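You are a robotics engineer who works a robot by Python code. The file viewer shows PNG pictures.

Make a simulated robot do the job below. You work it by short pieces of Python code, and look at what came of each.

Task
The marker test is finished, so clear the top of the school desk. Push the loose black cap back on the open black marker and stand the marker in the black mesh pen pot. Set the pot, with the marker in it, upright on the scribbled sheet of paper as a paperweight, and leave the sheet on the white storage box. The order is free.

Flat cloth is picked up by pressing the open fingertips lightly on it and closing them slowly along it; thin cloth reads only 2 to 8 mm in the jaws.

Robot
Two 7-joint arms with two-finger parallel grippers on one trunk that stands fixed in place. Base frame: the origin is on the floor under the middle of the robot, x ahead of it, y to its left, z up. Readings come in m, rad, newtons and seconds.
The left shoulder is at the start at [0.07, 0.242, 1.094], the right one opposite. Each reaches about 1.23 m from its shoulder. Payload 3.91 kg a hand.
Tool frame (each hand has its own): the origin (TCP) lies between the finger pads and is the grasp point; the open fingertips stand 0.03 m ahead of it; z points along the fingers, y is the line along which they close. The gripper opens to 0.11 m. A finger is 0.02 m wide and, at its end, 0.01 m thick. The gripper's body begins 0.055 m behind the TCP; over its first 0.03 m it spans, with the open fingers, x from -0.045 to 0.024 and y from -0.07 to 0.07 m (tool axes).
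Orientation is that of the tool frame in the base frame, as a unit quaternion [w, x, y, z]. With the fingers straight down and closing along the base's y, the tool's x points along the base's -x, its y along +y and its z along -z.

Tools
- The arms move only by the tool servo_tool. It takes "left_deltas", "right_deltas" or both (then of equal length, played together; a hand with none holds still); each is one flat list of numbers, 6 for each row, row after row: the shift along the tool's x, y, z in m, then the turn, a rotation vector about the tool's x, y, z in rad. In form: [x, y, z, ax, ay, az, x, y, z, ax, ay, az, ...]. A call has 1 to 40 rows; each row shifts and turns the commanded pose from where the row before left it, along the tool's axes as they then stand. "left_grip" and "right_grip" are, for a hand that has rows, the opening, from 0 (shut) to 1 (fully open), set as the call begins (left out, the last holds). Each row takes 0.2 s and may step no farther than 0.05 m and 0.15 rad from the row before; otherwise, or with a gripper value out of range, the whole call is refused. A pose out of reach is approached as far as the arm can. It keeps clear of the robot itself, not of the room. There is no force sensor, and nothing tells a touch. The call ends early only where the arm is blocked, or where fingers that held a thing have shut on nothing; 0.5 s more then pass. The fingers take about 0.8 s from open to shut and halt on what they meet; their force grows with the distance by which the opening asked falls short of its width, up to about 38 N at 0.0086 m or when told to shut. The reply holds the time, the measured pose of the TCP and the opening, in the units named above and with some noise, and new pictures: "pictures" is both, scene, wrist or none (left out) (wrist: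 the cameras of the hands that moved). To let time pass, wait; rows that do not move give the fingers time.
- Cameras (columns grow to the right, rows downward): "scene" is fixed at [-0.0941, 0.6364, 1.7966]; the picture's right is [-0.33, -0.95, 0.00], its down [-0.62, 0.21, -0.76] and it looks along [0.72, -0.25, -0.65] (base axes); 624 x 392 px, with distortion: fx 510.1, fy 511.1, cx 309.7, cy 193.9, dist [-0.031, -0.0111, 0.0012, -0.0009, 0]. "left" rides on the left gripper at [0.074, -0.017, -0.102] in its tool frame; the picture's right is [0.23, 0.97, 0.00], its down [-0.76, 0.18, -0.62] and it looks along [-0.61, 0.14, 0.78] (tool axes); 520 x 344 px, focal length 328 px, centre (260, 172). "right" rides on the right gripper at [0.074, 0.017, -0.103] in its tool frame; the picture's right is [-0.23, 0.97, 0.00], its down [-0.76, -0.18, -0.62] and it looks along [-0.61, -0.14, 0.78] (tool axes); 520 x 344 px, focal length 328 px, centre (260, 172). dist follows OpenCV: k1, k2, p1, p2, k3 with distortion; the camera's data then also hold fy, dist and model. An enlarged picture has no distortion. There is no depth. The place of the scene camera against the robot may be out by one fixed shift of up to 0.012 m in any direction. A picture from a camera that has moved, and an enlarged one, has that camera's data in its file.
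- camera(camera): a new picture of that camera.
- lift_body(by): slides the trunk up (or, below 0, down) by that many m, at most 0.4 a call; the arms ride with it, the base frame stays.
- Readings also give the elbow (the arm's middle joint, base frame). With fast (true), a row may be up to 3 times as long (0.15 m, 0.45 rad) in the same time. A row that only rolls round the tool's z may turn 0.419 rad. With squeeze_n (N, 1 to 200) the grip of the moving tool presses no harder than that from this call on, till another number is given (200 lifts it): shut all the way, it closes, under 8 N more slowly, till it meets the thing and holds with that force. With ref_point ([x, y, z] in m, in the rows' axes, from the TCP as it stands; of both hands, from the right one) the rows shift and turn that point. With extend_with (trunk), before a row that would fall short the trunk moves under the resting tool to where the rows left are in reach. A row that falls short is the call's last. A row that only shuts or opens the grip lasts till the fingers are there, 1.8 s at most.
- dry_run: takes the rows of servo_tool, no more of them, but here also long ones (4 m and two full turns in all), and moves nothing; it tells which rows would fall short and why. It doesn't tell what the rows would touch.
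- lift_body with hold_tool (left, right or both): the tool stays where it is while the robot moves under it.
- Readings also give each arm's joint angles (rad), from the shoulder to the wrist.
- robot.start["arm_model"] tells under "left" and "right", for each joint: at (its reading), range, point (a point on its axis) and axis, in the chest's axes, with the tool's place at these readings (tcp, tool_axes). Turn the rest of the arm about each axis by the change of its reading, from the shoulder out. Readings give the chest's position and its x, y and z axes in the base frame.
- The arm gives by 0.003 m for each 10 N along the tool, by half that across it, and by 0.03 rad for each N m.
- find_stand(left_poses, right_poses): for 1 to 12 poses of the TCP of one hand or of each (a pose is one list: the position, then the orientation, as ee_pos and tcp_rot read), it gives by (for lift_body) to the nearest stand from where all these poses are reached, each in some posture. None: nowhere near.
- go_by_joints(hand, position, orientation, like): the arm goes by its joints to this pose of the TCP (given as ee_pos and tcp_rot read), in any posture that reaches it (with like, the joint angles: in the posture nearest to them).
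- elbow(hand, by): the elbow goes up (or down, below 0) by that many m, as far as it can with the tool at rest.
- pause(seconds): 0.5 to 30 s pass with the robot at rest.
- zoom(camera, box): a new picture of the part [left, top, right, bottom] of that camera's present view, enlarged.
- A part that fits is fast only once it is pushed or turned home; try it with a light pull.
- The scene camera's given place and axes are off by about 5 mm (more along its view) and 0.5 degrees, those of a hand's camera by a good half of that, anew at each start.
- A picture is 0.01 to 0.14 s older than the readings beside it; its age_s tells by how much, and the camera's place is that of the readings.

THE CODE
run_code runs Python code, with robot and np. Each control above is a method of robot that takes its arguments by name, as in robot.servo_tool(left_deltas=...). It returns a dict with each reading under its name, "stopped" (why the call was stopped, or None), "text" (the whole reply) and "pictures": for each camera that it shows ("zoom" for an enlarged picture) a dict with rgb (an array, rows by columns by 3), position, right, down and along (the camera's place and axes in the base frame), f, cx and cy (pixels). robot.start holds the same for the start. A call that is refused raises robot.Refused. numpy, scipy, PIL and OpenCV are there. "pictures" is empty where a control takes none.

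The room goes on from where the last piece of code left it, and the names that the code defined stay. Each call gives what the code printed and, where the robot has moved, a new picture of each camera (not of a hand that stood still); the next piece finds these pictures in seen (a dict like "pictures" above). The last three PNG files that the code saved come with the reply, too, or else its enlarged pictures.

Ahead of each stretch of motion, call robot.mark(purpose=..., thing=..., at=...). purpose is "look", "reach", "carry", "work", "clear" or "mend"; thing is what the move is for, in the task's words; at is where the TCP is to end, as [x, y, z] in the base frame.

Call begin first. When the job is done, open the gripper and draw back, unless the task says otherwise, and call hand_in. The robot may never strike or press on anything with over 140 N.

Request:
begin()

```text
The code runs in /workdir/runs/start0.
t: 0.0
left_ee_pos: [0.5717, 0.6126, 1.1832]
left_tcp_rot: [0.0, -0.001, 1.0, 0.0]
left_grip_width: 0.1099
left_joint angles: [2.304, 1.454, -1.789, 1.88, 1.812, -2.023, 0.471]
left_elbow: [0.1493, 0.7741, 1.152]
right_ee_pos: [0.8713, 0.1516, 1.204]
right_tcp_rot: [0.0, 0.0, 1.0, 0.0]
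right_grip_width: 0.1098
right_joint angles: [1.817, 0.073, -1.333, 1.077, -1.473, 1.901, -2.093]
right_elbow: [0.5941, -0.2461, 1.2322]
trunk travel left (down, up): [-0.539, 0.401]
chest position: [0.0101, 0.0066, 1.0928]
chest axes: [[1.0, 0.0004, -0.0089], [-0.0004, 1.0, -0.0052], [0.0089, 0.0052, 0.9999]]
at 0 s; pictures: scene, right, left
```

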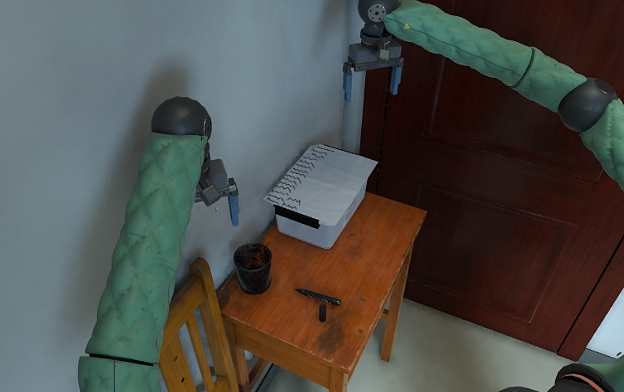

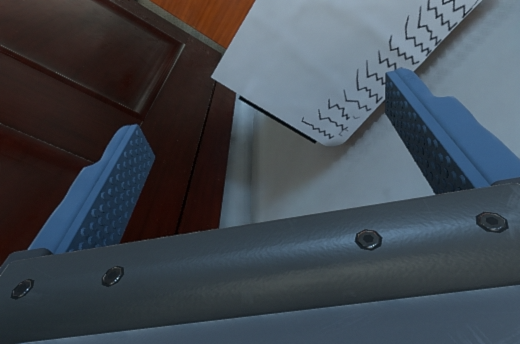

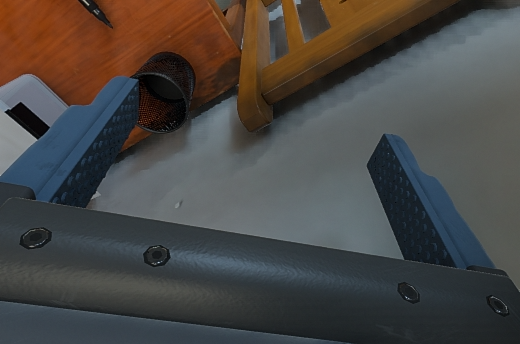

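```python
import numpy as np, json
from PIL import Image
s=robot.start
print(s.keys())
for k,v in s['pictures'].items():
    print(k,{a:b for a,b in v.items() if a!='rgb'})
print(s['arm_model'])
z1=robot.zoom(camera='scene',box=[270,260,374,335])
z2=robot.zoom(camera='scene',box=[200,130,440,390])
z3=robot.zoom(camera='left',box=[40,0,220,150])
for z in (z1,z2,z3):
    print({a:b for a,b in z['pictures']['zoom'].items() if a!='rgb'}, z['pictures']['zoom']['rgb'].shape)
```

```text
dict_keys(['stopped', 'text', 't', 'left_ee_pos', 'left_tcp_rot', 'left_grip_width', 'left_joint angles', 'left_elbow', 'right_ee_pos', 'right_tcp_rot', 'right_grip_width', 'right_joint angles', 'right_elbow', 'trunk travel left (down, up)', 'chest position', 'chest axes', 'pictures', 'arm_model'])
scene {'position': array([-0.0941,  0.6364,  1.7966]), 'right': array([-0.3254, -0.9456,  0.    ]), 'down': array([-0.618 ,  0.2127, -0.7568]), 'along': array([ 0.7157, -0.2462, -0.6536]), 'f': 510.1, 'cx': 309.7, 'cy': 193.9, 'fy': 511.1, 'dist': array([-0.031 , -0.0111,  0.0012, -0.0009,  0.    ]), 'model': 'radial', 'age_s': 0.038}
right {'position': array([0.7984, 0.168 , 1.3065]), 'right': array([ 0.2257,  0.9742, -0.002 ]), 'down': array([ 0.7621, -0.1754,  0.6231]), 'along': array([ 0.6068, -0.1421, -0.7821]), 'f': 328.3, 'cx': 260.0, 'cy': 172.0, 'age_s': 0.032}
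left {'position': array([0.4981, 0.5935, 1.2857]), 'right': array([-0.2283,  0.9736, -0.001 ]), 'down': array([0.7615, 0.1792, 0.6229]), 'along': array([ 0.6066,  0.1414, -0.7822]), 'f': 328.3, 'cx': 260.0, 'cy': 172.0, 'age_s': 0.033}
{'left': {'at': [2.30331, 1.45351, -1.78896, 1.87937, 1.81235, -2.02214, 0.47141], 'range': [[-1.15192, 2.96706], [-0.40143, 2.56563], [-2.56563, 2.56563], [0.03491, 2.51327], [-2.86234, 2.86234], [-2.00713, 2.00713], [-3.00197, 3.00197]], 'point': [[0.0602, 0.1502, 0.0021], [0.0602, 0.2368, 0.0025], [0.0742, 0.3978, 0.0162], [0.1389, 0.7693, 0.0665], [0.2785, 0.7372, 0.1462], [0.5482, 0.597, 0.2975], [0.5491, 0.5976, 0.2425]], 'axis': [[0.0, -1.0, -0.0052], [-0.6754, -0.0039, 0.7375], [-0.0863, -0.9927, -0.0843], [0.5008, 0.0299, -0.865], [-0.7944, 0.4128, -0.4457], [-0.4536, -0.8911, -0.0168], [-0.0171, -0.0101, 0.9998]], 'slides': [False, False, False, False, False, False, False], 'tcp': [0.5514, 0.599, 0.1075], 'tool_axes': [[-0.9999, -0.0005, -0.0171], [-0.0006, 0.9999, 0.0101], [0.0171, 0.0101, -0.9998]]}, 'right': {'at': [1.81602, 0.07348, -1.33343, 1.07722, -1.47358, 1.90066, -2.093], 'range': [[-1.15192, 2.96706], [-0.40143, 2.56563], [-2.56563, 2.56563], [0.03491, 2.51327], [-2.86234, 2.86234], [-2.00713, 2.00713], [-3.00197, 3.00197]], 'point': [[0.0603, -0.1616, 0.0005], [0.0603, -0.2482, 0.0], [0.2169, -0.2603, 0.0406], [0.5826, -0.2527, 0.1447], [0.6885, -0.1416, 0.2027], [0.8467, 0.1357, 0.3179], [0.8476, 0.1362, 0.2629]], 'axis': [[0.0, -1.0, -0.0052], [0.2514, 0.0051, -0.9679], [0.9653, -0.0748, 0.2504], [-0.2611, -0.2394, 0.9351], [0.4661, 0.8171, 0.3393], [-0.8667, 0.4987, -0.0105], [0.0172, 0.0089, -0.9998]], 'slides': [False, False, False, False, False, False, False], 'tcp': [0.85, 0.1374, 0.1279], 'tool_axes': [[-0.9999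, -0.0001, -0.0173], [-0.0003, 1.0, 0.0089], [0.0172, 0.0089, -0.9998]]}}
{'position': array([-0.0941,  0.6364,  1.7966]), 'right': array([-0.3254, -0.9456,  0.    ]), 'down': array([-0.618 ,  0.2127, -0.7568]), 'along': array([ 0.7157, -0.2462, -0.6536]), 'f': 2636.7, 'cx': 247.8, 'cy': -340.9, 'age_s': 0.038} (388, 624, 3)
{'position': array([-0.0941,  0.6364,  1.7966]), 'right': array([-0.3254, -0.9456,  0.    ]), 'down': array([-0.618 ,  0.2127, -0.7568]), 'along': array([ 0.7157, -0.2462, -0.6536]), 'f': 759.3, 'cx': 296.1, 'cy': 95.2, 'age_s': 0.038} (388, 624, 3)
{'position': array([0.4981, 0.5935, 1.2857]), 'right': array([-0.2283,  0.9736, -0.001 ]), 'down': array([0.7615, 0.1792, 0.6229]), 'along': array([ 0.6066,  0.1414, -0.7822]), 'f': 753.0, 'cx': 558.1, 'cy': 394.5, 'age_s': 0.033} (344, 520, 3)
at 0 s; pictures: 002_zoom.png, 003_zoom.png, 004_zoom.png
```

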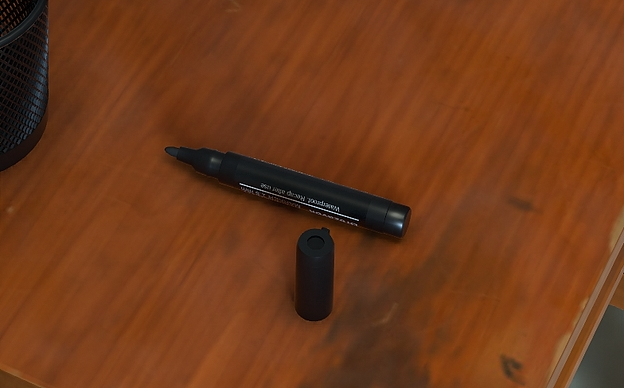

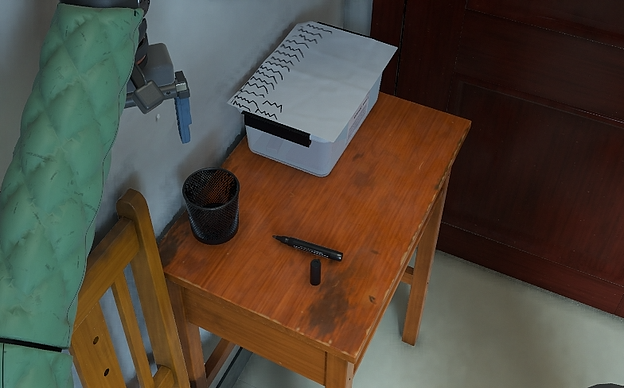

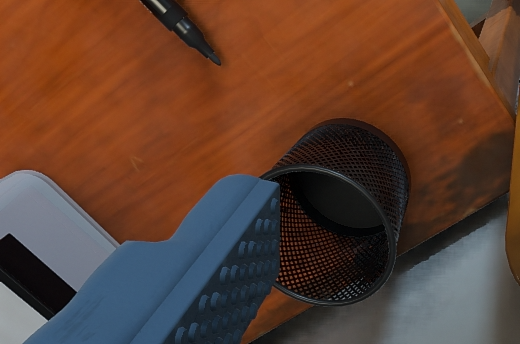

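```python
import cv2
def ray(p,u,v):
    if 'dist' in p:
        K=np.array([[p['f'],0,p['cx']],[0,p['fy'],p['cy']],[0,0,1]])
        x,y=cv2.undistortPoints(np.array([[[u,v]]],float),K,np.array(p['dist']))[0,0]
    else:
        x=(u-p['cx'])/p['f']; y=(v-p['cy'])/p['f']
    d=x*np.array(p['right'])+y*np.array(p['down'])+np.array(p['along'])
    return np.array(p['position']),d/np.linalg.norm(d)
def tri(*rays):
    A=np.zeros((3,3));b=np.zeros(3)
    for o,d in rays:
        M=np.eye(3)-np.outer(d,d);A+=M;b+=M@o
    x=np.linalg.solve(A,b)
    return x,[float(np.linalg.norm(np.cross(x-o,d))) for o,d in rays]
def onz(p,u,v,z):
    o,d=ray(p,u,v); return o+d*(z-o[2])/d[2]
def proj(p,X):
    X=np.array(X)-np.array(p['position'])
    x=X@np.array(p['right']);y=X@np.array(p['down']);z=X@np.array(p['along'])
    x=x/z;y=y/z
    if 'dist' in p:
        k1,k2,p1,p2,k3=p['dist'];r2=x*x+y*y;f=1+k1*r2+k2*r2*r2
        x,y=x*f+2*p1*x*y+p2*(r2+2*x*x),y*f+p1*(r2+2*y*y)+2*p2*x*y
        return np.array([p['f']*x+p['cx'],p['fy']*y+p['cy']])
    return np.array([p['f']*x+p['cx'],p['f']*y+p['cy']])
np.set_printoptions(precision=4,suppress=True)
Z1=z1['pictures']['zoom'];Z2=z2['pictures']['zoom'];Z3=z3['pictures']['zoom']
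print('tip',tri(ray(Z1,164,150),ray(Z3,220,64)))
def zoom(cam,box):
    return robot.zoom(camera=cam,box=box)['pictures']['zoom']
Z4=zoom('scene',[296,292,348,327])
Z5=zoom('scene',[215,235,295,300])
Z6=zoom('left',[60,0,140,50])
```

```text
tip (array([0.673 , 0.417 , 0.7968]), [0.0029292662932605055, 0.0029292662932603923])
at 0 s; pictures: 005_zoom.png, 006_zoom.png, 007_zoom.png
```

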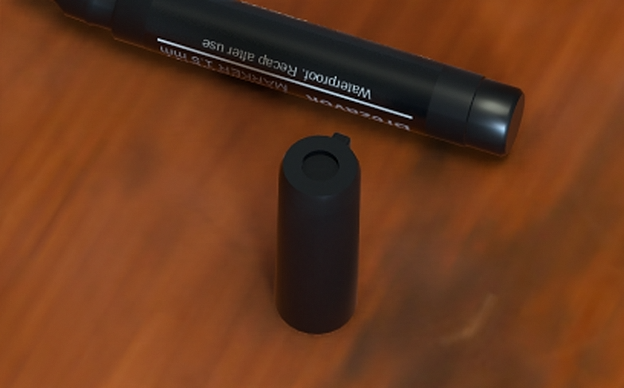

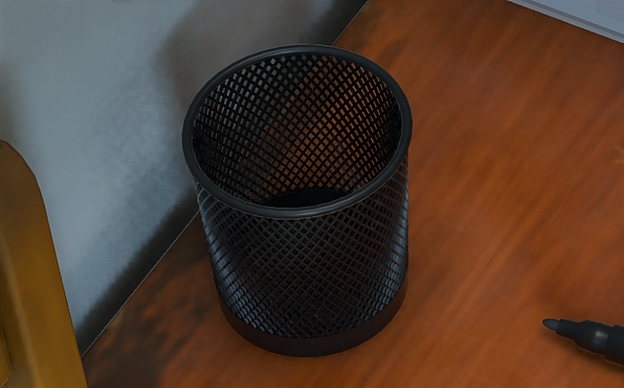

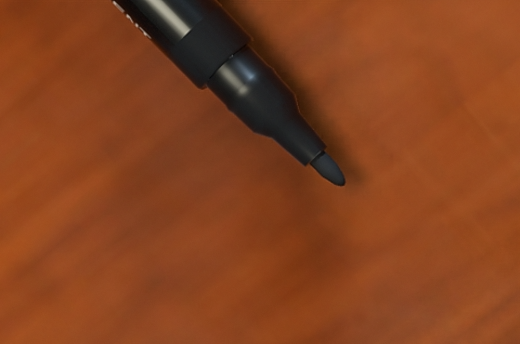

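```python
def save(p,name,gamma=0.55,scale=2):
    a=p['rgb'] if isinstance(p,dict) else p
    a=(255*(a/255.)**gamma).astype(np.uint8)
    a=cv2.resize(a,None,fx=scale,fy=scale,interpolation=cv2.INTER_CUBIC)
    Image.fromarray(a).save(name)
print('tip',tri(ray(Z1,164,150),ray(Z6,344,184)),tri(ray(Z5,543,321),ray(Z6,344,184)))
print('shoulder',tri(ray(Z1,224,166),ray(Z6,225,63)))
for z in (0.78,0.79,0.80):
    print(z,'tip',onz(Z1,164,150,z+.009),'end',onz(Z1,407,223,z+.009),'capbase',onz(Z4,316,305,z),'pot base',onz(Z5,312,282,z))
    print('  desk',[onz(Z2,*p,z) for p in [(471,122),(356,358),(163,273)]])
Z7=zoom('scene',[250,135,390,255])
save(Z4,'a.png');save(Z7,'b.png',1.0);save(Z3,'c.png',0.7)
```

```text
tip (array([0.6741, 0.4169, 0.7953]), [0.0030592026473035194, 0.003059202647303546]) (array([0.674 , 0.4167, 0.796 ]), [0.0034058271245239447, 0.0034058271245238788])
shoulder (array([0.6547, 0.3933, 0.7961]), [0.0034608902693809935, 0.003460890269381025])
0.78 tip [0.6808 0.4125 0.789 ] end [0.6027 0.3178 0.789 ] capbase [0.5784 0.3732 0.78  ] pot base [0.7402 0.4965 0.78  ]
  desk [array([ 0.8308, -0.0458,  0.78  ]), array([0.4346, 0.3619, 0.78  ]), array([0.6744, 0.5989, 0.78  ])]
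0.79 tip [0.6731 0.4147 0.799 ] end [0.5957 0.321  0.799 ] capbase [0.5718 0.3758 0.79  ] pot base [0.732  0.4978 0.79  ]
  desk [array([ 0.8217, -0.0391,  0.79  ]), array([0.4294, 0.3646, 0.79  ]), array([0.6668, 0.5993, 0.79  ])]
0.8 tip [0.6654 0.4169 0.809 ] end [0.5888 0.3242 0.809 ] capbase [0.5651 0.3783 0.8   ] pot base [0.7238 0.4992 0.8   ]
  desk [array([ 0.8126, -0.0323,  0.8   ]), array([0.4242, 0.3673, 0.8   ]), array([0.6592, 0.5997, 0.8   ])]
at 0 s; pictures: a.png, b.png, c.png
```

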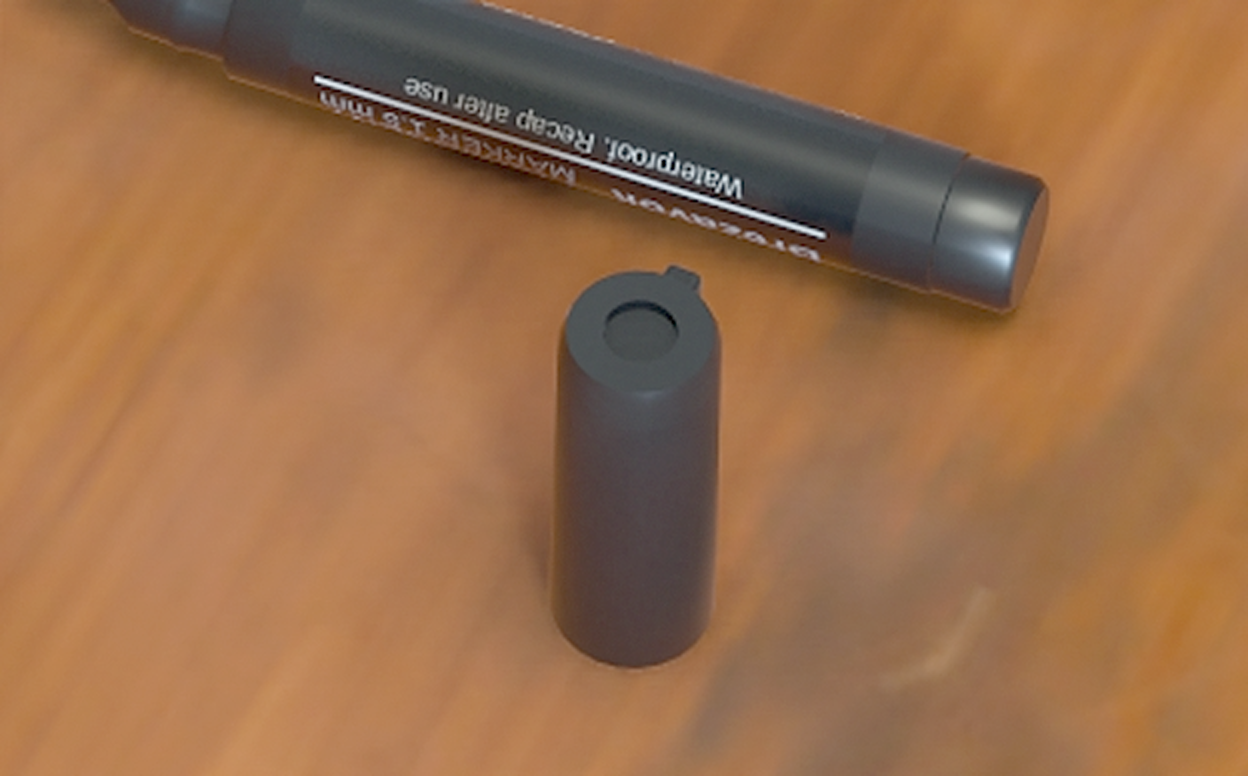

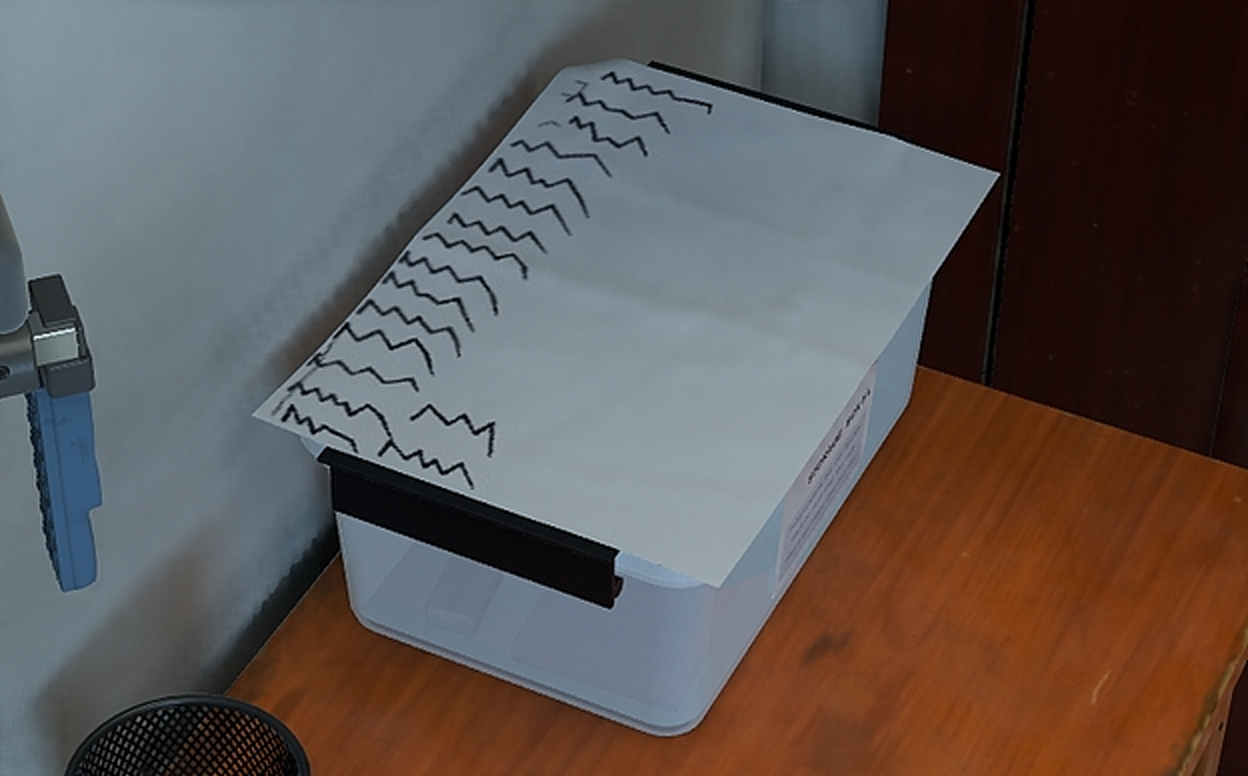

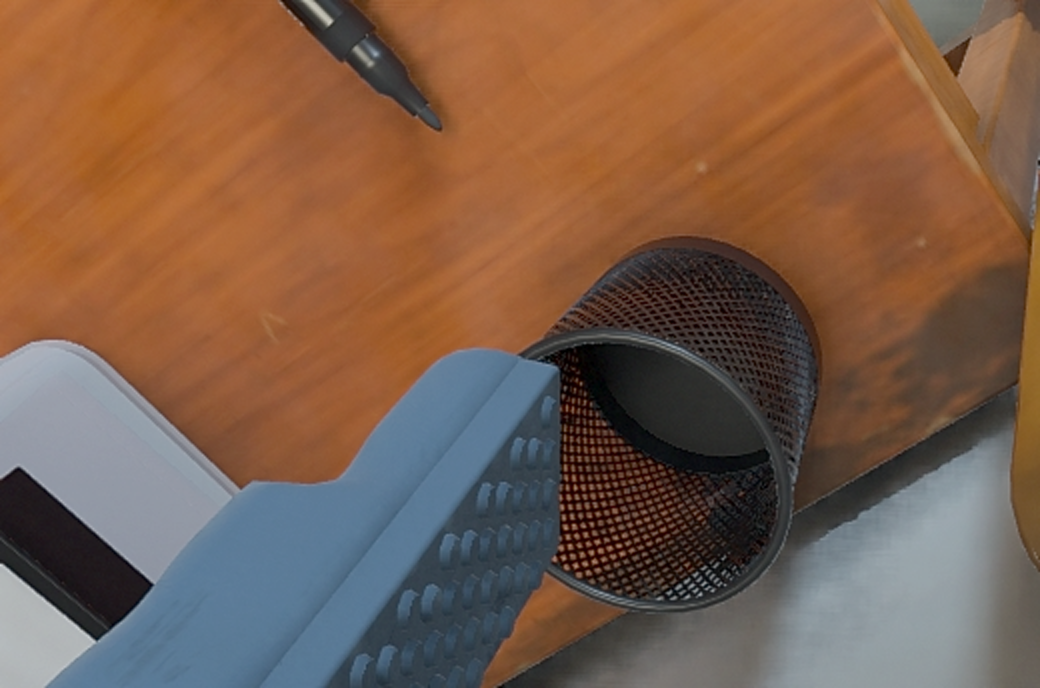

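```python
Z8=zoom('right',[190,0,450,172])
Z9=zoom('left',[130,20,330,160])
Z10=zoom('scene',[170,230,290,330])
save(Z8,'a.png',0.8);save(Z9,'b.png',0.6);save(Z10,'c.png',0.6)
print(Z4['f'])
```

```text
5647.4
at 0 s; pictures: a.png, b.png, c.png
```

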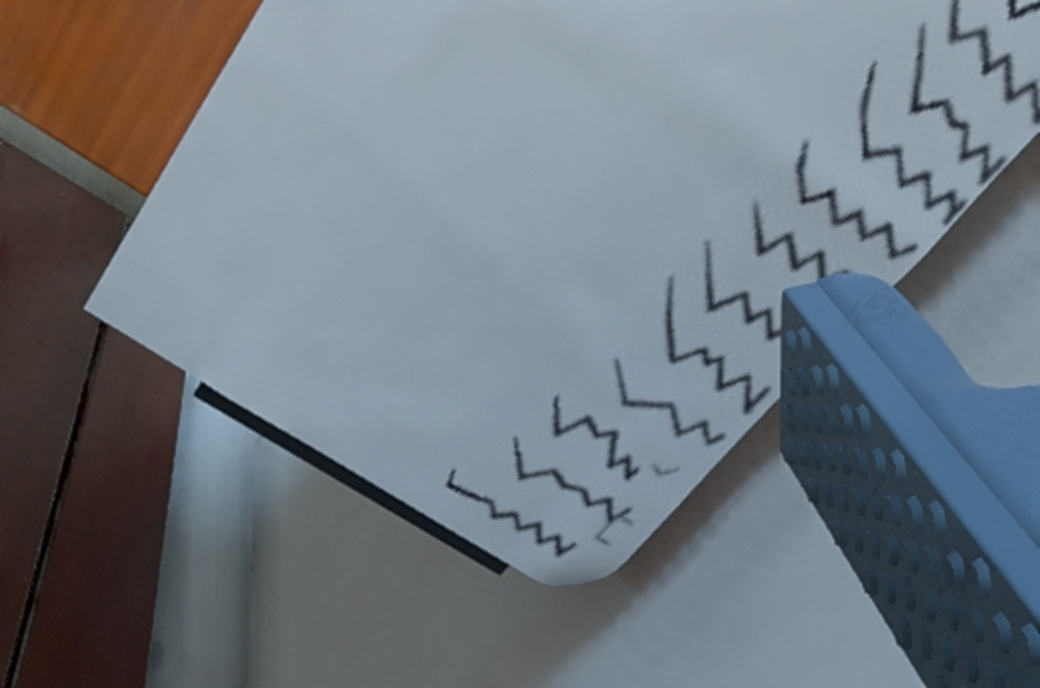

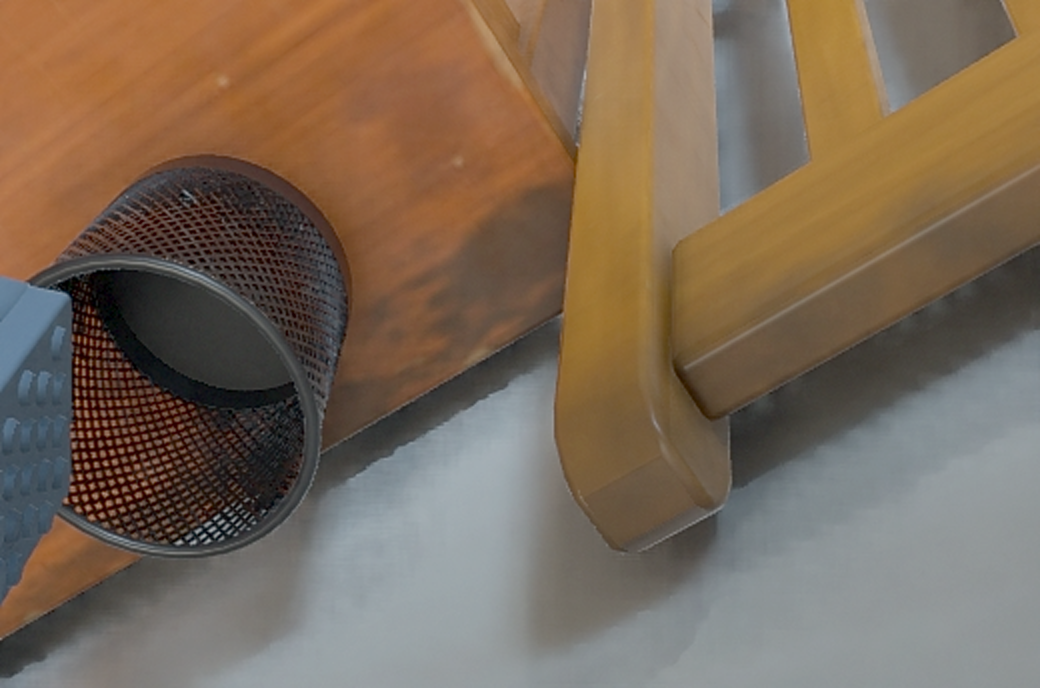

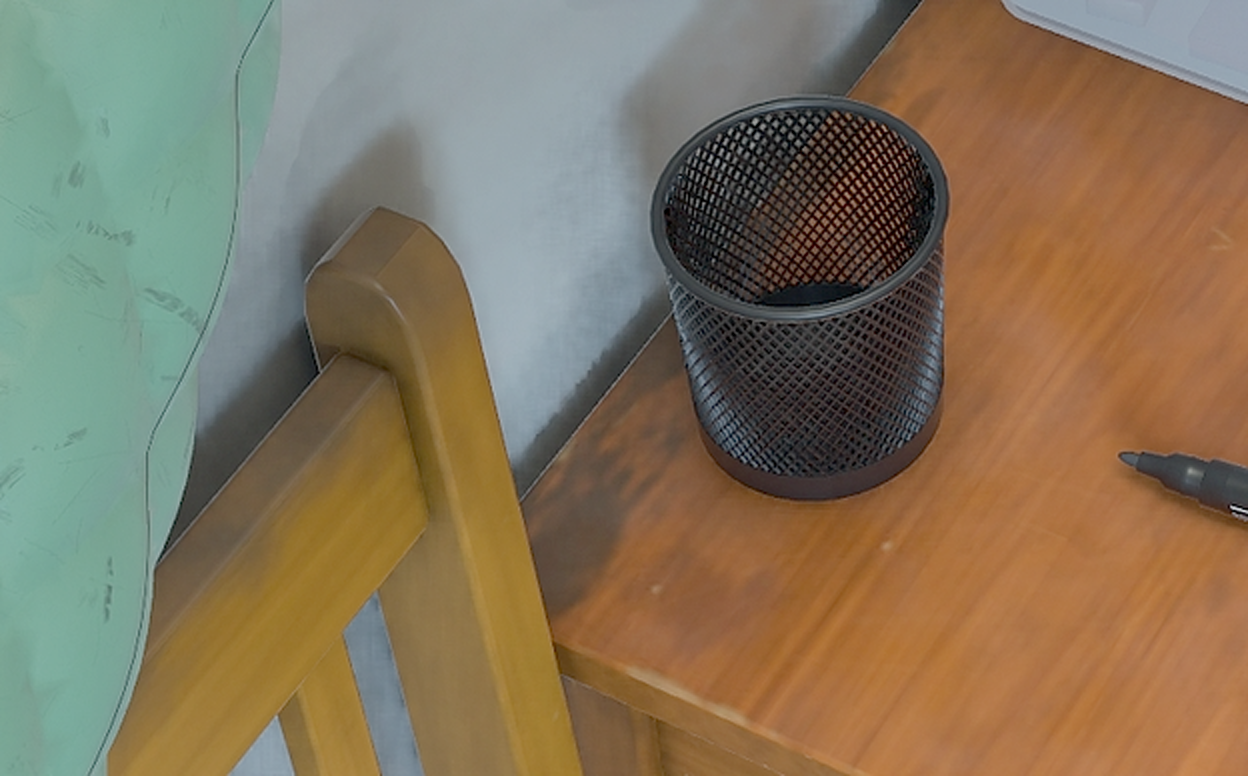

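```python
from scipy.optimize import least_squares
from scipy.spatial.transform import Rotation as Rot, Slerp
def h(u,v,s=2): return ((u+.5)/s-.5,(v+.5)/s-.5)
def r2(p,u,v,s=2): return ray(p,*h(u,v,s))
print('spot1',tri(r2(Z10,887,546),r2(Z9,222,81)))
print('spot2',tri(r2(Z10,655,589),r2(Z9,458,161)))
print('scratch',tri(r2(Z10,1221,247),r2(Z3,264,315)))
print('chair',tri(r2(Z10,338,352),r2(Z9,713,418)),tri(r2(Z10,380,208),r2(Z9,622,552)))
print('sheet corner',tri(r2(Z7,999,175),r2(Z8,84,308)))
print('scrib',tri(r2(Z7,711,105),r2(Z8,449,484)),tri(r2(Z7,610,176),r2(Z8,617,360)),tri(r2(Z7,588,217),r2(Z8,671,277)),tri(r2(Z7,496,314),r2(Z8,875,63)))
print('latch',tri(r2(Z7,652,62),r2(Z8,500,574)))
zd=0.787
print('desk back edge',onz(Z10,*h(525,497),zd),onz(Z10,*h(920,3),zd),onz(Z9,*h(560,315),zd),onz(Z9,*h(2,637),zd))
rimS=[(651,215),(700,130),(805,96),(900,122),(949,195),(900,283),(790,321),(690,290)]
rimL=[(30,279),(120,254),(220,283),(295,350),(321,435),(290,515),(190,558),(110,545)]
def res(x):
    r=[]
    for p,pts in ((Z10,rimS),(Z9,rimL)):
        for q in pts: r.append(np.linalg.norm(onz(p,*h(*q),x[2])[:2]-x[:2])-x[3])
    return r
f=least_squares(res,[.73,.5,.89,.045]);print('rim',f.x,f.fun)
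```

```text
spot1 (array([0.667 , 0.4951, 0.793 ]), [0.0028108965142775505, 0.0028108965142774668])
spot2 (array([0.6721, 0.5669, 0.7973]), [0.0021525480849178954, 0.002152548084918107])
scratch (array([0.7507, 0.3552, 0.7911]), [0.0025019962601403514, 0.002501996260140227])
chair (array([0.6616, 0.6416, 0.9508]), [0.0005115595679035914, 0.0005115595679034778]) (array([0.6796, 0.6237, 0.985 ]), [0.0021720943438442216, 0.0021720943438439328])
sheet corner (array([0.9435, 0.0717, 0.9113]), [0.0011363515301545742, 0.0011363515301544447])
scrib (array([1.0316, 0.1738, 0.9121]), [0.00165995383757416, 0.0016599538375739588]) (array([1.0007, 0.2335, 0.9085]), [0.001685157384354614, 0.0016851573843546077]) (array([0.9773, 0.252 , 0.9075]), [0.0017529427028332236, 0.0017529427028331302]) (array([0.9275, 0.3107, 0.9074]), [0.001654665735431493, 0.001654665735431728])
latch (array([1.0741, 0.1864, 0.9099]), [0.001956860418905818, 0.001956860418906057])
desk back edge [0.7285 0.5954 0.787 ] [0.9024 0.4171 0.787 ] [0.7176 0.6084 0.787 ] [0.8905 0.4286 0.787 ]
rim [0.7243 0.5007 0.8936 0.0457] [-0.0026 -0.0003  0.0014  0.0014  0.0022  0.0005 -0.0005 -0.0025 -0.0031
 -0.0011  0.0008  0.0028  0.0028  0.0016 -0.0009 -0.0025]
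at 0 s; pictures: none, as the robot has not moved
```

```python
def q2R(q): return Rot.from_quat([q[1],q[2],q[3],q[0]])
def R2q(R):
    q=R.as_quat(); return [float(q[3]),float(q[0]),float(q[1]),float(q[2])]
DOWN=q2R([0,0,1,0])
def Rz(d): return Rot.from_euler('z',d,degrees=True)
def Ry(d): return Rot.from_euler('y',d,degrees=True)
def Rx(d): return Rot.from_euler('x',d,degrees=True)
cmd={hh:(np.array(s[hh+'_ee_pos']),q2R(s[hh+'_tcp_rot'])) for hh in('left','right')}
last=s
def ease(n):
    t=np.arange(1,n+1)/n
    return t*t*(3-2*t)
def path(a,b,n=None,via=(),v=0.035,w=0.11,rr=(0,1)):
    # Bezier path from pose a to pose b, eased
    P=[np.array(a[0],float)]+[np.array(x,float) for x in via]+[np.array(b[0],float)]
    def bez(t):
        Q=P
        while len(Q)>1: Q=[Q[i]*(1-t)+Q[i+1]*t for i in range(len(Q)-1)]
        return Q[0]
    ts=np.linspace(0,1,201);pts=np.array([bez(t) for t in ts])
    L=np.r_[0,np.cumsum(np.linalg.norm(np.diff(pts,axis=0),axis=1))]
    rv=(a[1].inv()*b[1]).as_rotvec()
    if n is None: n=int(max(2,np.ceil(1.5*L[-1]/v),np.ceil(1.5*np.linalg.norm(rv)/w/(rr[1]-rr[0]))))
    out=[]
    for e in ease(n):
        t=np.interp(e*L[-1],L,ts) if L[-1]>1e-9 else e
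        out.append((bez(t),a[1]*Rot.from_rotvec(rv*np.clip((e-rr[0])/(rr[1]-rr[0]),0,1))))
    return out
def rows(a,poses):
    out=[]
    for p,R in poses:
        out+=list(a[1].inv().apply(p-a[0]))+list((a[1].inv()*R).as_rotvec()); a=(p,R)
    return [float(x) for x in out]
def show(r):
    print('t',r.get('t'),'stopped',r['stopped'])
    for hh in('left','right'):
        e=(cmd[hh][1].inv()*q2R(r[hh+'_tcp_rot'])).as_rotvec()
        print(hh,r[hh+'_ee_pos'],'err',np.array(r[hh+'_ee_pos'])-cmd[hh][0],'rot err',e,'grip',r[hh+'_grip_width'],'q',r[hh+'_joint angles'],'elbow',r[hh+'_elbow'])
def go(left=None,right=None,**kw):
    global last
    n=max(len(left or []),len(right or []))
    new={}
    for hh,ps in(('left',left),('right',right)):
        if ps:
            ps=list(ps)+[ps[-1]]*(n-len(ps))
            kw[hh+'_deltas']=rows(cmd[hh],ps); new[hh]=ps[-1]
    r=robot.servo_tool(**kw)
    cmd.update(new); last=r; show(r)
    if r['stopped']: print(r['text'])
    return r
tip=np.array([0.674,0.4167]); endm=onz(Z1,407,223,0.7965)[:2]+ (tip-onz(Z1,164,150,0.7965)[:2])
u=(tip-endm)/np.linalg.norm(tip-endm); yawm=np.degrees(np.arctan2(u[1],u[0])); print(endm,np.linalg.norm(tip-endm),yawm)
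g=tip-0.062*u
Rg=Rz(yawm)*DOWN
pre=(np.r_[g,0.90],Rg); gr=(np.r_[g,0.822],Rg)
for yaw in (52,70,90):
    mate=(np.array([0.52,0.24,0.98]),Rz(yaw)*DOWN*Ry(-90))
    print(yaw,mate[1].as_matrix().T)
    r=robot.dry_run(right_deltas=rows(cmd['right'],[pre,gr,pre,mate]));print(r['text'])
```

```text
[0.5965 0.3228] 0.1218046736522426 50.47058969650038
52 [[-0.     -0.     -1.    ]
 [-0.788   0.6157  0.    ]
 [ 0.6157  0.788  -0.    ]]
right hand would fall short: row 4 (row 4: joint 5 at its end (1 is at the shoulder); short by 0.043 m and 0.349 rad; another posture of the arm reaches the last pose; with extend_with the robot looks for a place from which the rows are in reach)
70 [[-0.     -0.     -1.    ]
 [-0.9397  0.342   0.    ]
 [ 0.342   0.9397 -0.    ]]
every row is in reach
90 [[ 0. -0. -1.]
 [-1.  0.  0.]
 [ 0.  1. -0.]]
every row is in reach
at 0 s; pictures: scene
```

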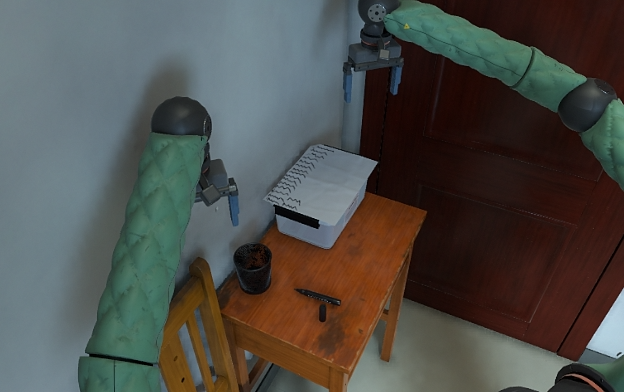

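```python
AM=s['arm_model']
def fk(hh,q,st=None):
    st=st or last
    m=AM[hh];R=np.eye(3);t=np.zeros(3);pts=[]
    for i in range(7):
        p=np.array(m['point'][i]);a=np.array(m['axis'][i]);a=a/np.linalg.norm(a)
        pts.append(R@p+t)
        Ri=Rot.from_rotvec(a*(q[i]-m['at'][i])).as_matrix()
        t=R@(p-Ri@p)+t;R=R@Ri
    C=np.array(st['chest axes']).T;c=np.array(st['chest position'])
    return C@(R@np.array(m['tcp'])+t)+c,Rot.from_matrix(C@R@np.array(m['tool_axes']).T),np.array([C@p+c for p in pts])
def follow(hh,q,poses):
    q=np.array(q,float);out=[]
    for p,R in poses:
        for it in range(8):
            a,b,_=fk(hh,q);e=np.r_[p-a,(R*b.inv()).as_rotvec()]
            J=np.zeros((6,7))
            for i in range(7):
                d=q.copy();d[i]+=1e-5;a2,b2,_=fk(hh,d);J[:,i]=np.r_[a2-a,(b2*b.inv()).as_rotvec()]/1e-5
            q=q+J.T@np.linalg.solve(J@J.T+1e-5*np.eye(6),e)
        out.append(q.copy())
    return np.array(out)
for hh in('left','right'): print(fk(hh,s[hh+'_joint angles'])[0])
Q=follow('right',s['right_joint angles'],path(cmd['right'],gr));print('grasp',Q[-1],fk('right',Q[-1])[2][3])
for pos in ([0.52,0.24,0.98],[0.60,0.25,0.98],[0.56,0.33,0.98]):
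  for yaw in (40,60,80,100):
    mate=(np.array(pos),Rz(yaw)*DOWN*Ry(-90))
    Q2=follow('right',Q[-1],path(gr,mate,via=[pre[0]]));print(pos,yaw,Q2[-1],fk('right',Q2[-1])[2][3],np.abs(Q2).max(0))
capg=(np.array([0.574,0.377,0.84]),Rz(-25)*DOWN)
QL=follow('left',s['left_joint angles'],path(cmd['left'],capg));print('cap',QL[-1],fk('left',QL[-1])[2][3])
lm=(np.array([0.58,0.25,1.10]),DOWN)
QL2=follow('left',QL[-1],path(capg,lm));print('mate',QL2[-1],fk('left',QL2[-1])[2][3])
lp=(np.array([0.725,0.50,0.9]),Rz(45)*DOWN)
QL3=follow('left',QL2[-1],path(lm,lp));print('pot',QL3[-1],fk('left',QL3[-1])[2])
print([onz(Z7,*h(*p),0.909) for p in[(252,415),(721,587),(999,175),(590,50)]])
lb=(np.array([0.91,0.25,1.03]),Rz(45)*DOWN)
QL4=follow('left',QL3[-1],path(lp,lb));print('box',QL4[-1],fk('left',QL4[-1])[2][3])
```

```text
[0.5618 0.6065 1.1924]
[0.8608 0.1454 1.2133]
grasp [ 1.4369 -0.1381 -1.5814  1.4278 -1.7032  1.5598 -2.4547] [ 0.5961 -0.1302  1.0224]
[0.52, 0.24, 0.98] 40 [ 1.3338  0.2405 -1.6623  2.3214 -3.4012  1.3872 -1.6214] [ 0.5888 -0.3343  0.965 ] [1.4861 0.2405 1.6623 2.3214 3.4012 1.5545 2.4504]
[0.52, 0.24, 0.98] 60 [ 1.07    0.358  -1.4062  2.3111 -3.2467  0.8512 -1.962 ] [ 0.529  -0.3966  0.8497] [1.4529 0.358  1.5798 2.3111 3.2467 1.554  2.4525]
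[0.52, 0.24, 0.98] 80 [ 0.9986  0.4077 -1.2793  2.237  -2.691   0.4418 -2.4729] [ 0.5055 -0.4232  0.8261] [1.4396 0.4077 1.5794 2.237  2.691  1.5541 2.4729]
[0.52, 0.24, 0.98] 100 [ 1.0008  0.4045 -1.2231  2.1148 -1.4385  0.3899 -3.6536] [ 0.5074 -0.4221  0.8286] [1.4368 0.4059 1.5791 2.1148 1.9521 1.5544 3.6536]
[0.6, 0.25, 0.98] 40 [ 1.2888  0.281  -1.5756  2.1873 -3.3769  1.1987 -1.6651] [ 0.5794 -0.3557  0.946 ] [1.4794 0.281  1.5806 2.1873 3.3769 1.5543 2.4504]
[0.6, 0.25, 0.98] 60 [ 1.0564  0.3565 -1.3249  2.1629 -3.1482  0.6983 -2.0473] [ 0.5271 -0.3964  0.846 ] [1.4484 0.3565 1.58   2.1629 3.1482 1.5538 2.4526]
[0.6, 0.25, 0.98] 80 [ 1.07    0.4027 -1.2849  2.0757 -2.476   0.3164 -2.6353] [ 0.5242 -0.4206  0.8572] [1.4376 0.4027 1.5796 2.0757 2.476  1.5539 2.6353]
[0.6, 0.25, 0.98] 100 [ 0.9233  0.3214 -1.0679  1.941  -1.2939  0.5723 -3.8539] [ 0.4987 -0.3814  0.7922] [1.4367 0.3363 1.5793 1.9433 1.8985 1.5542 3.8539]
[0.56, 0.33, 0.98] 40 [ 1.3411  0.0989 -1.6376  2.1133 -3.3725  1.3194 -1.6142] [ 0.5975 -0.2579  0.9679] [1.4757 0.1354 1.6376 2.1133 3.3725 1.5542 2.4504]
[0.56, 0.33, 0.98] 60 [ 1.0911  0.1958 -1.4021  2.1113 -3.2388  0.8137 -1.9732] [ 0.5502 -0.3107  0.8511] [1.4449 0.1958 1.5801 2.1113 3.2388 1.5536 2.4526]
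[0.56, 0.33, 0.98] 80 [ 1.0338  0.2385 -1.2947  2.0424 -2.6751  0.4234 -2.5071] [ 0.5344 -0.3345  0.8292] [1.4369 0.2385 1.5797 2.0424 2.6751 1.5538 2.5071]
[0.56, 0.33, 0.98] 100 [ 1.0044  0.2215 -1.2074  1.9189 -1.4454  0.4338 -3.6976] [ 0.5292 -0.3264  0.8176] [1.4365 0.2334 1.5794 1.9192 1.9381 1.5541 3.6976]
cap [ 1.8895  1.2688 -2.0722  2.2318  1.5242 -1.3588  0.5076] [0.258  0.7501 1.1368]
mate [ 2.1753  1.0187 -1.8488  2.1839  1.9625 -1.5952  1.1254] [0.3343 0.6852 1.2637]
pot [ 1.9588  1.1942 -2.063   1.8056  1.678  -1.4139  1.3532] [[0.0703 0.1568 1.0936]
 [0.0702 0.2434 1.0935]
 [0.1254 0.3943 1.1161]
 [0.289  0.7344 1.1641]
 [0.4424 0.6803 1.1431]
 [0.7251 0.4999 1.09  ]
 [0.725  0.5    1.035 ]]
[array([0.8986, 0.426 , 0.909 ]), array([0.7435, 0.2818, 0.909 ]), array([0.9466, 0.0713, 0.909 ]), array([1.096 , 0.2108, 0.909 ])]
box [ 1.9403  0.6346 -1.9349  1.3816  1.8874 -1.4958  1.4656] [0.5002 0.5362 1.246 ]
at 0 s; pictures: none, as the robot has not moved
```

```python
for pos in ([0.55,0.20,0.95],):
 for th in (35,45):
  for yaw in (55,65,75):
    Rr=Rz(yaw)*DOWN*Ry(-th); d=-Rr.as_matrix()[:,0]
    mate=(np.array(pos),Rr)
    Q2=follow('right',Q[-1],path(gr,mate,via=[pre[0]]));print(pos,th,yaw,Q2[-1],fk('right',Q2[-1])[2][[3,5]].ravel())
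    Rl=Rz(yaw-90)*Rx(-(90-th))*DOWN
    QL2=follow('left',QL[-1],path(capg,(mate[0]+d*0.13,Rl)));print('   L',Rl.as_matrix()[:,2]@d,QL2[-1],fk('left',QL2[-1])[2][[3,5]].ravel())
# cap size
b=onz(Z4,*h(633,602),0.7875);print('base',b)
for H in (0.045,0.05,0.055):print(H,onz(Z4,*h(642,331),0.7875+H))
print('dia',81/Z4['f']*np.linalg.norm(b-Z4['position']))
```

```text
[0.55, 0.2, 0.95] 35 55 [ 1.4761  0.3174 -1.4604  2.1847 -2.0822  1.3105 -2.2046] [ 0.5938 -0.3751  1.048   0.4875  0.1107  1.1056]
   L -0.9999999999999999 [ 1.855   1.1654 -1.8413  1.9298  2.632  -1.433   0.0397] [0.3092 0.7264 1.1531 0.7004 0.4147 1.1336]
[0.55, 0.2, 0.95] 35 65 [ 1.4461  0.3396 -1.4304  2.1694 -2.0056  1.2458 -2.4209] [ 0.5892 -0.3868  1.0338  0.5039  0.1012  1.1056]
   L -1.0 [ 1.874   1.253  -1.8477  2.0059  2.6046 -1.308   0.1528] [0.2668 0.7461 1.1445 0.6608 0.4375 1.1336]
[0.55, 0.2, 0.95] 35 75 [ 1.4168  0.3539 -1.3996  2.1462 -1.9094  1.2018 -2.6473] [ 0.5853 -0.3945  1.0201  0.5218  0.0947  1.1056]
   L -1.0000000000000002 [ 1.8977  1.3395 -1.8567  2.0889  2.5571 -1.1809  0.2808] [0.2237 0.7617 1.1346 0.6179 0.4532 1.1336]
[0.55, 0.2, 0.95] 45 55 [ 1.4375  0.3544 -1.4726  2.2396 -2.2774  1.2187 -2.1463] [ 0.5864 -0.3944  1.0281  0.4729  0.0899  1.0844]
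   L -1.0000000000000004 [ 1.9231  1.1524 -1.8345  1.9858  2.4989 -1.4263  0.1432] [0.3104 0.7231 1.1716 0.6798 0.3853 1.1763]
[0.55, 0.2, 0.95] 45 65 [ 1.3987  0.3831 -1.4319  2.2203 -2.1736  1.1243 -2.3752] [ 0.5791 -0.4094  1.0104  0.4932  0.0782  1.0844]
   L -1.0000000000000004 [ 1.9415  1.2278 -1.8384  2.0524  2.4645 -1.3228  0.2813] [0.2746 0.7407 1.1626 0.6457 0.405  1.1763]
[0.55, 0.2, 0.95] 45 75 [ 1.3635  0.4012 -1.3924  2.1909 -2.0366  1.0566 -2.6233] [ 0.573  -0.4189  0.9946  0.5152  0.0702  1.0843]
   L -0.9999999999999999 [ 1.9631  1.3011 -1.8431  2.1252  2.4108 -1.2201  0.4348] [0.2389 0.7552 1.1527 0.6086 0.4185 1.1763]
base [0.5744 0.3747 0.7875]
0.045 [0.5758 0.3739 0.8325]
0.05 [0.5724 0.3753 0.8375]
0.055 [0.5689 0.3767 0.8425]
dia 0.017762513106566024
at 0 s; pictures: none, as the robot has not moved
```

```python
robot.mark(purpose='reach',thing='open black marker',at=[float(g[0]),float(g[1]),0.821])
r=go(right=path(cmd['right'],pre,via=[[0.655,0.35,1.08]],v=0.045),right_grip=0.40,pictures='both')
R1=r['pictures']['right']
print(proj(R1,np.r_[tip,0.796]),proj(R1,np.r_[endm,0.796]),proj(R1,[0.574,0.377,0.835]))
```

```text
t 4.3 stopped None
left [0.5713, 0.6123, 1.1833] err [-0.0004 -0.0003  0.0001] rot err [0.002 0.002 0.   ] grip 0.1099 q [2.304, 1.45, -1.787, 1.88, 1.815, -2.023, 0.475] elbow [0.1514, 0.7775, 1.1525]
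right [0.6326, 0.3635, 0.9016] err [-0.0019 -0.0054  0.0016] rot err [ 0.0009 -0.0018 -0.0017] grip 0.0442 q [1.602, -0.113, -1.592, 1.492, -1.548, 1.541, -2.419] elbow [0.6016, -0.1472, 1.1106]
[281.887  145.5467] [239.7166 -37.5698] [356.8275  10.4843]
at 4 s; pictures: scene, right
```

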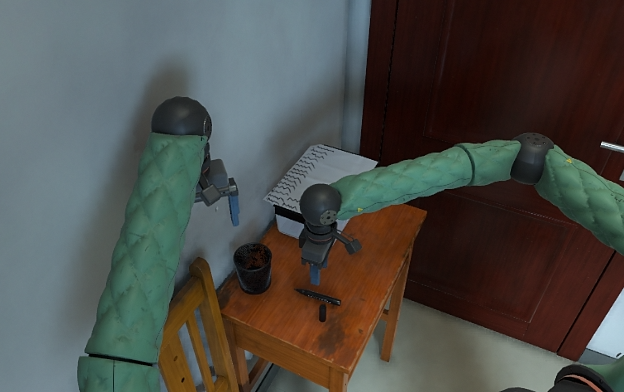

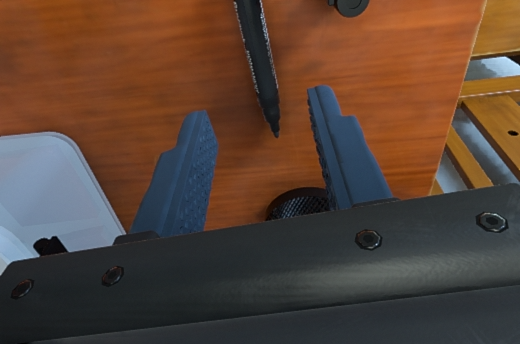

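```python
r=robot.camera(camera='right');print(r['text'])
print(last['text'])
A1=zoom('right',[170,0,400,152]);A2=zoom('right',[310,0,390,53]);A3=zoom('scene',[280,225,370,330])
save(A1,'a.png');save(A2,'b.png');save(A3,'c.png',0.7)
```

```text
taken
t: 4.3
left_ee_pos: [0.5713, 0.6123, 1.1833]
left_tcp_rot: [-0.001, -0.001, 1.0, -0.001]
left_grip_width: 0.1099
left_joint angles: [2.304, 1.45, -1.787, 1.88, 1.815, -2.023, 0.475]
left_elbow: [0.1514, 0.7775, 1.1525]
right_ee_pos: [0.6326, 0.3635, 0.9016]
right_tcp_rot: [0.001, -0.427, 0.904, 0.0]
right_grip_width: 0.0442
right_joint angles: [1.602, -0.113, -1.592, 1.492, -1.548, 1.541, -2.419]
right_elbow: [0.6016, -0.1472, 1.1106]
right joints allow a turn about the tool's z of: [5.411, -0.524]
trunk travel left (down, up): [-0.539, 0.401]
chest position: [0.0081, 0.0067, 1.0925]
chest axes: [[1.0, 0.0, -0.0082], [0.0, 1.0, -0.0064], [0.0082, 0.0064, 0.9999]]
at 4 s; pictures: a.png, b.png, c.png
```

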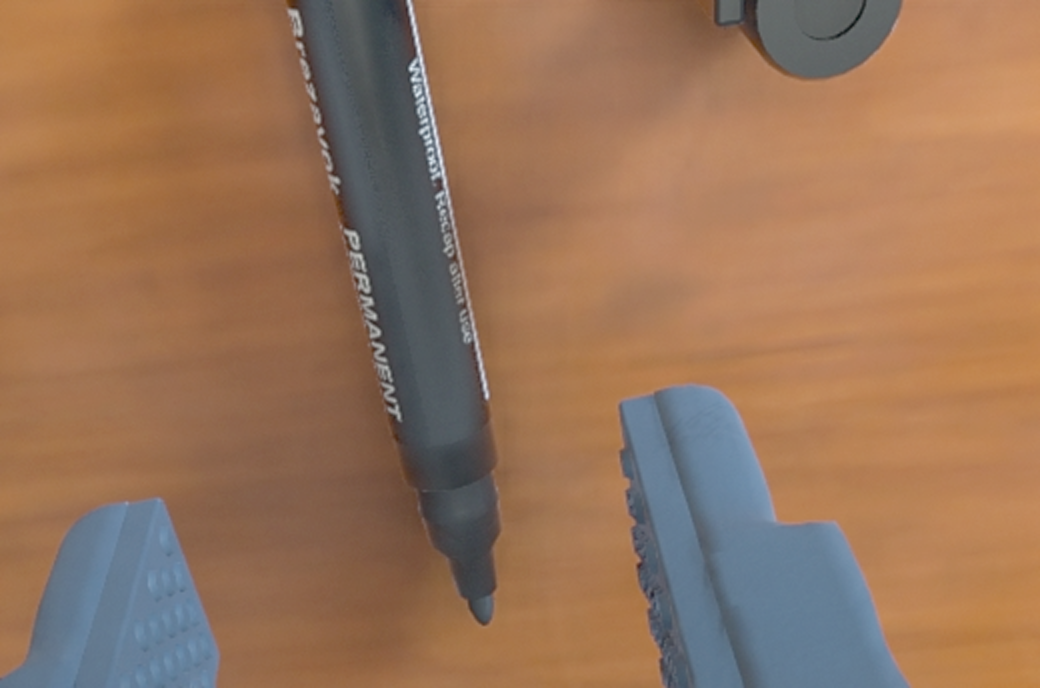

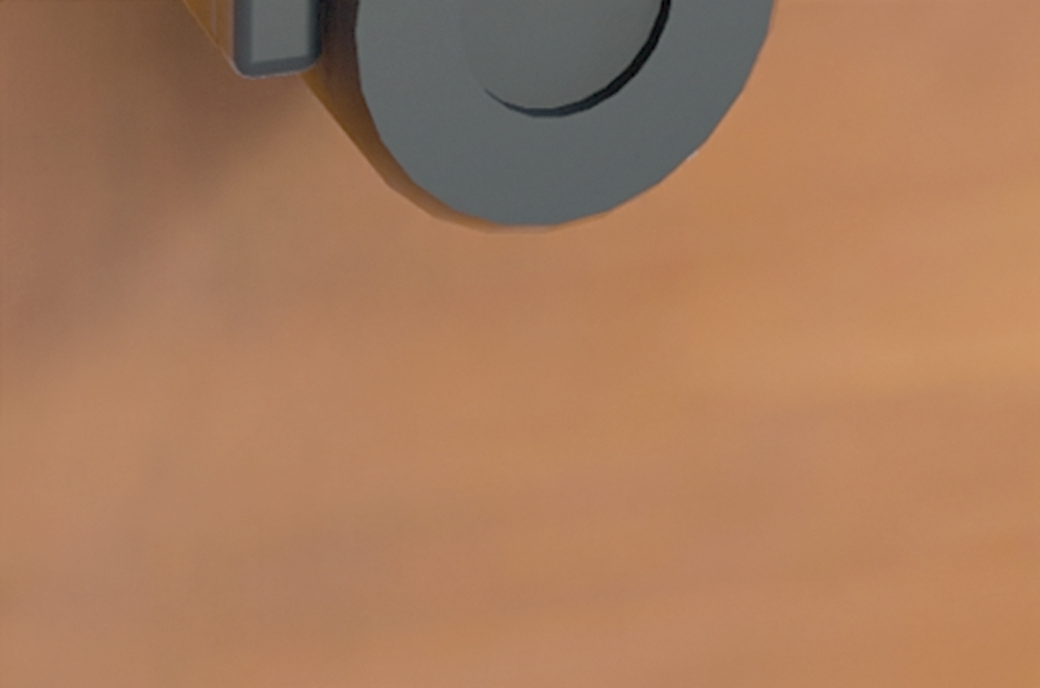

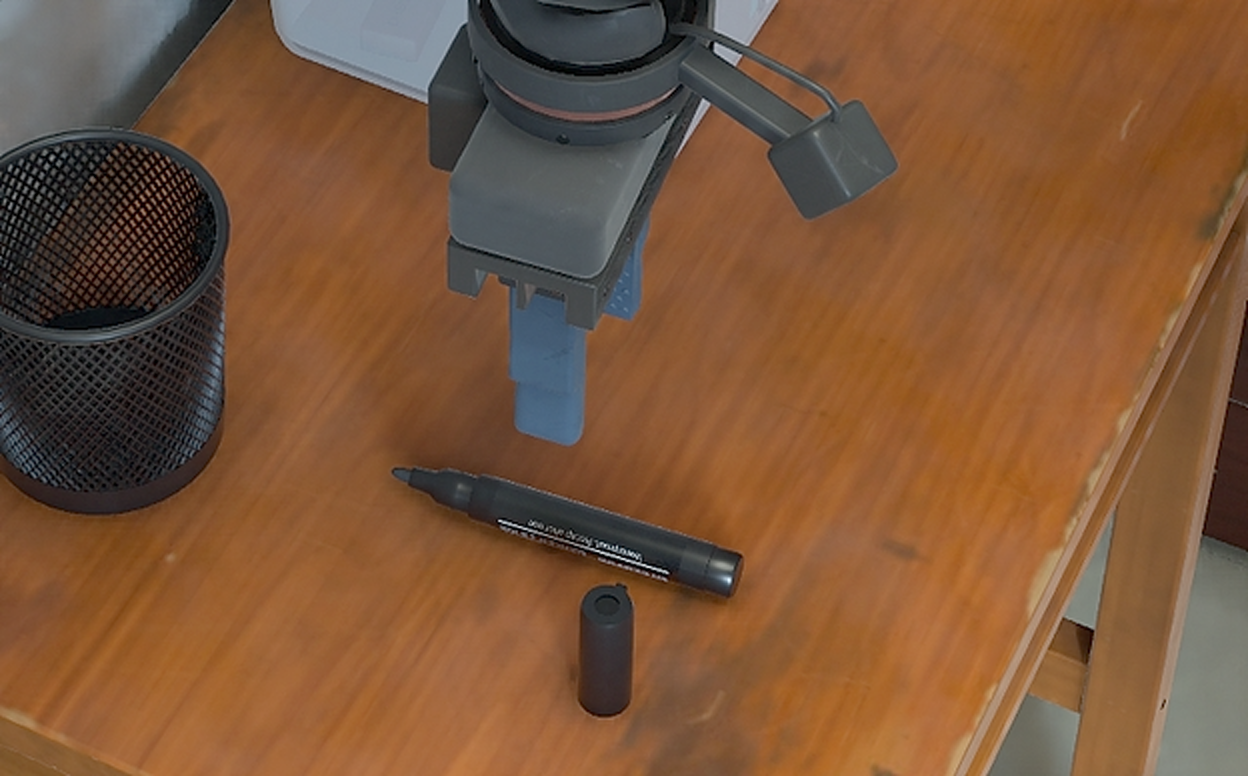

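```python
print(R1['position'],A1['position'],seen['right']['position'])
tR=r2(A1,485,625);tS=ray(Z1,164,150);tS2=r2(A3,391,470);tL=ray(Z6,344,184)
print('R+S',tri(tR,tS2),'R+L',tri(tR,tL),'all',tri(tR,tL,tS2))
print('cap top R+S',tri(r2(A1,831,3),r2(Z4,642,331)))
print('line end',tri(r2(A1,487,400),r2(Z4,315,78)))
# finger tip corners in tool frame
def totool(r,hh,X): return q2R(r[hh+'_tcp_rot']).inv().apply(np.array(X)-np.array(r[hh+'_ee_pos']))
def raytool(r,hh,ry):
    return totool(r,hh,ry[0]),q2R(r[hh+'_tcp_rot']).inv().apply(ry[1])
def plane(ry,i,val): return ry[0]+ry[1]*(val-ry[0][i])/ry[1][i]
for q in [(161,498),(620,403),(218,655)]:
    ry=raytool(last,'right',r2(A1,*q));print(ry[0],plane(ry,2,0.03))
for z in (0.79,0.795,0.80):
    e=[onz(A1,*h(*q),z) for q in[(281,0),(414,0),(402,470),(496,455),(485,625)]]
    print(z,[totool(last,'right',x) for x in e])
P=np.array(last['right_ee_pos']);Rr=q2R(last['right_tcp_rot'])
for X in [(0.01,0.032,0.03),(-0.01,0.032,0.03),(0.01,-0.022,0.03)]:
    print(X,proj(A3,P+Rr.apply(X))*2+.5)
```

```text
[0.5719 0.3175 1.0042] [0.5719 0.3175 1.0042] [0.5719 0.3175 1.0042]
R+S (array([0.6752, 0.4124, 0.7934]), [0.002863456795052397, 0.002863456795052476]) R+L (array([0.6773, 0.4155, 0.7827]), [2.5385327240858006e-05, 2.5385327240703958e-05]) all (array([0.6769, 0.4144, 0.7888]), [0.0024850564146823746, 0.0033621464414568653, 0.004482132339495322])
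cap top R+S (array([0.5729, 0.3737, 0.8351]), [0.001396974507861465, 0.0013969745078615662])
line end (array([0.6416, 0.3857, 0.7972]), [0.002258814762391389, 0.0022588147623911884])
[ 0.0739  0.0176 -0.1027] [ 0.0108 -0.0223  0.03  ]
[ 0.0739  0.0176 -0.1027] [0.0104 0.0236 0.03  ]
[ 0.0739  0.0176 -0.1027] [-0.0084 -0.0225  0.03  ]
0.79 [array([ 0.037 , -0.0077,  0.1115]), array([0.0331, 0.0091, 0.1115]), array([-0.032 , -0.0079,  0.1117]), array([-0.0329,  0.0071,  0.1117]), array([-0.0636, -0.0008,  0.1117])]
0.795 [array([ 0.0379, -0.0071,  0.1065]), array([0.034 , 0.0093, 0.1065]), array([-0.0296, -0.0073,  0.1067]), array([-0.0304,  0.0073,  0.1066]), array([-0.0604, -0.0004,  0.1067])]
0.8 [array([ 0.0388, -0.0066,  0.1015]), array([0.035 , 0.0095, 0.1015]), array([-0.0271, -0.0067,  0.1017]), array([-0.0279,  0.0076,  0.1016]), array([-0.0572,  0.    ,  0.1017])]
(0.01, 0.032, 0.03) [574.5    465.1748]
(-0.01, 0.032, 0.03) [513.9063 447.277 ]
(0.01, -0.022, 0.03) [631.5085 339.5097]
at 4 s; pictures: none, as the robot has not moved
```

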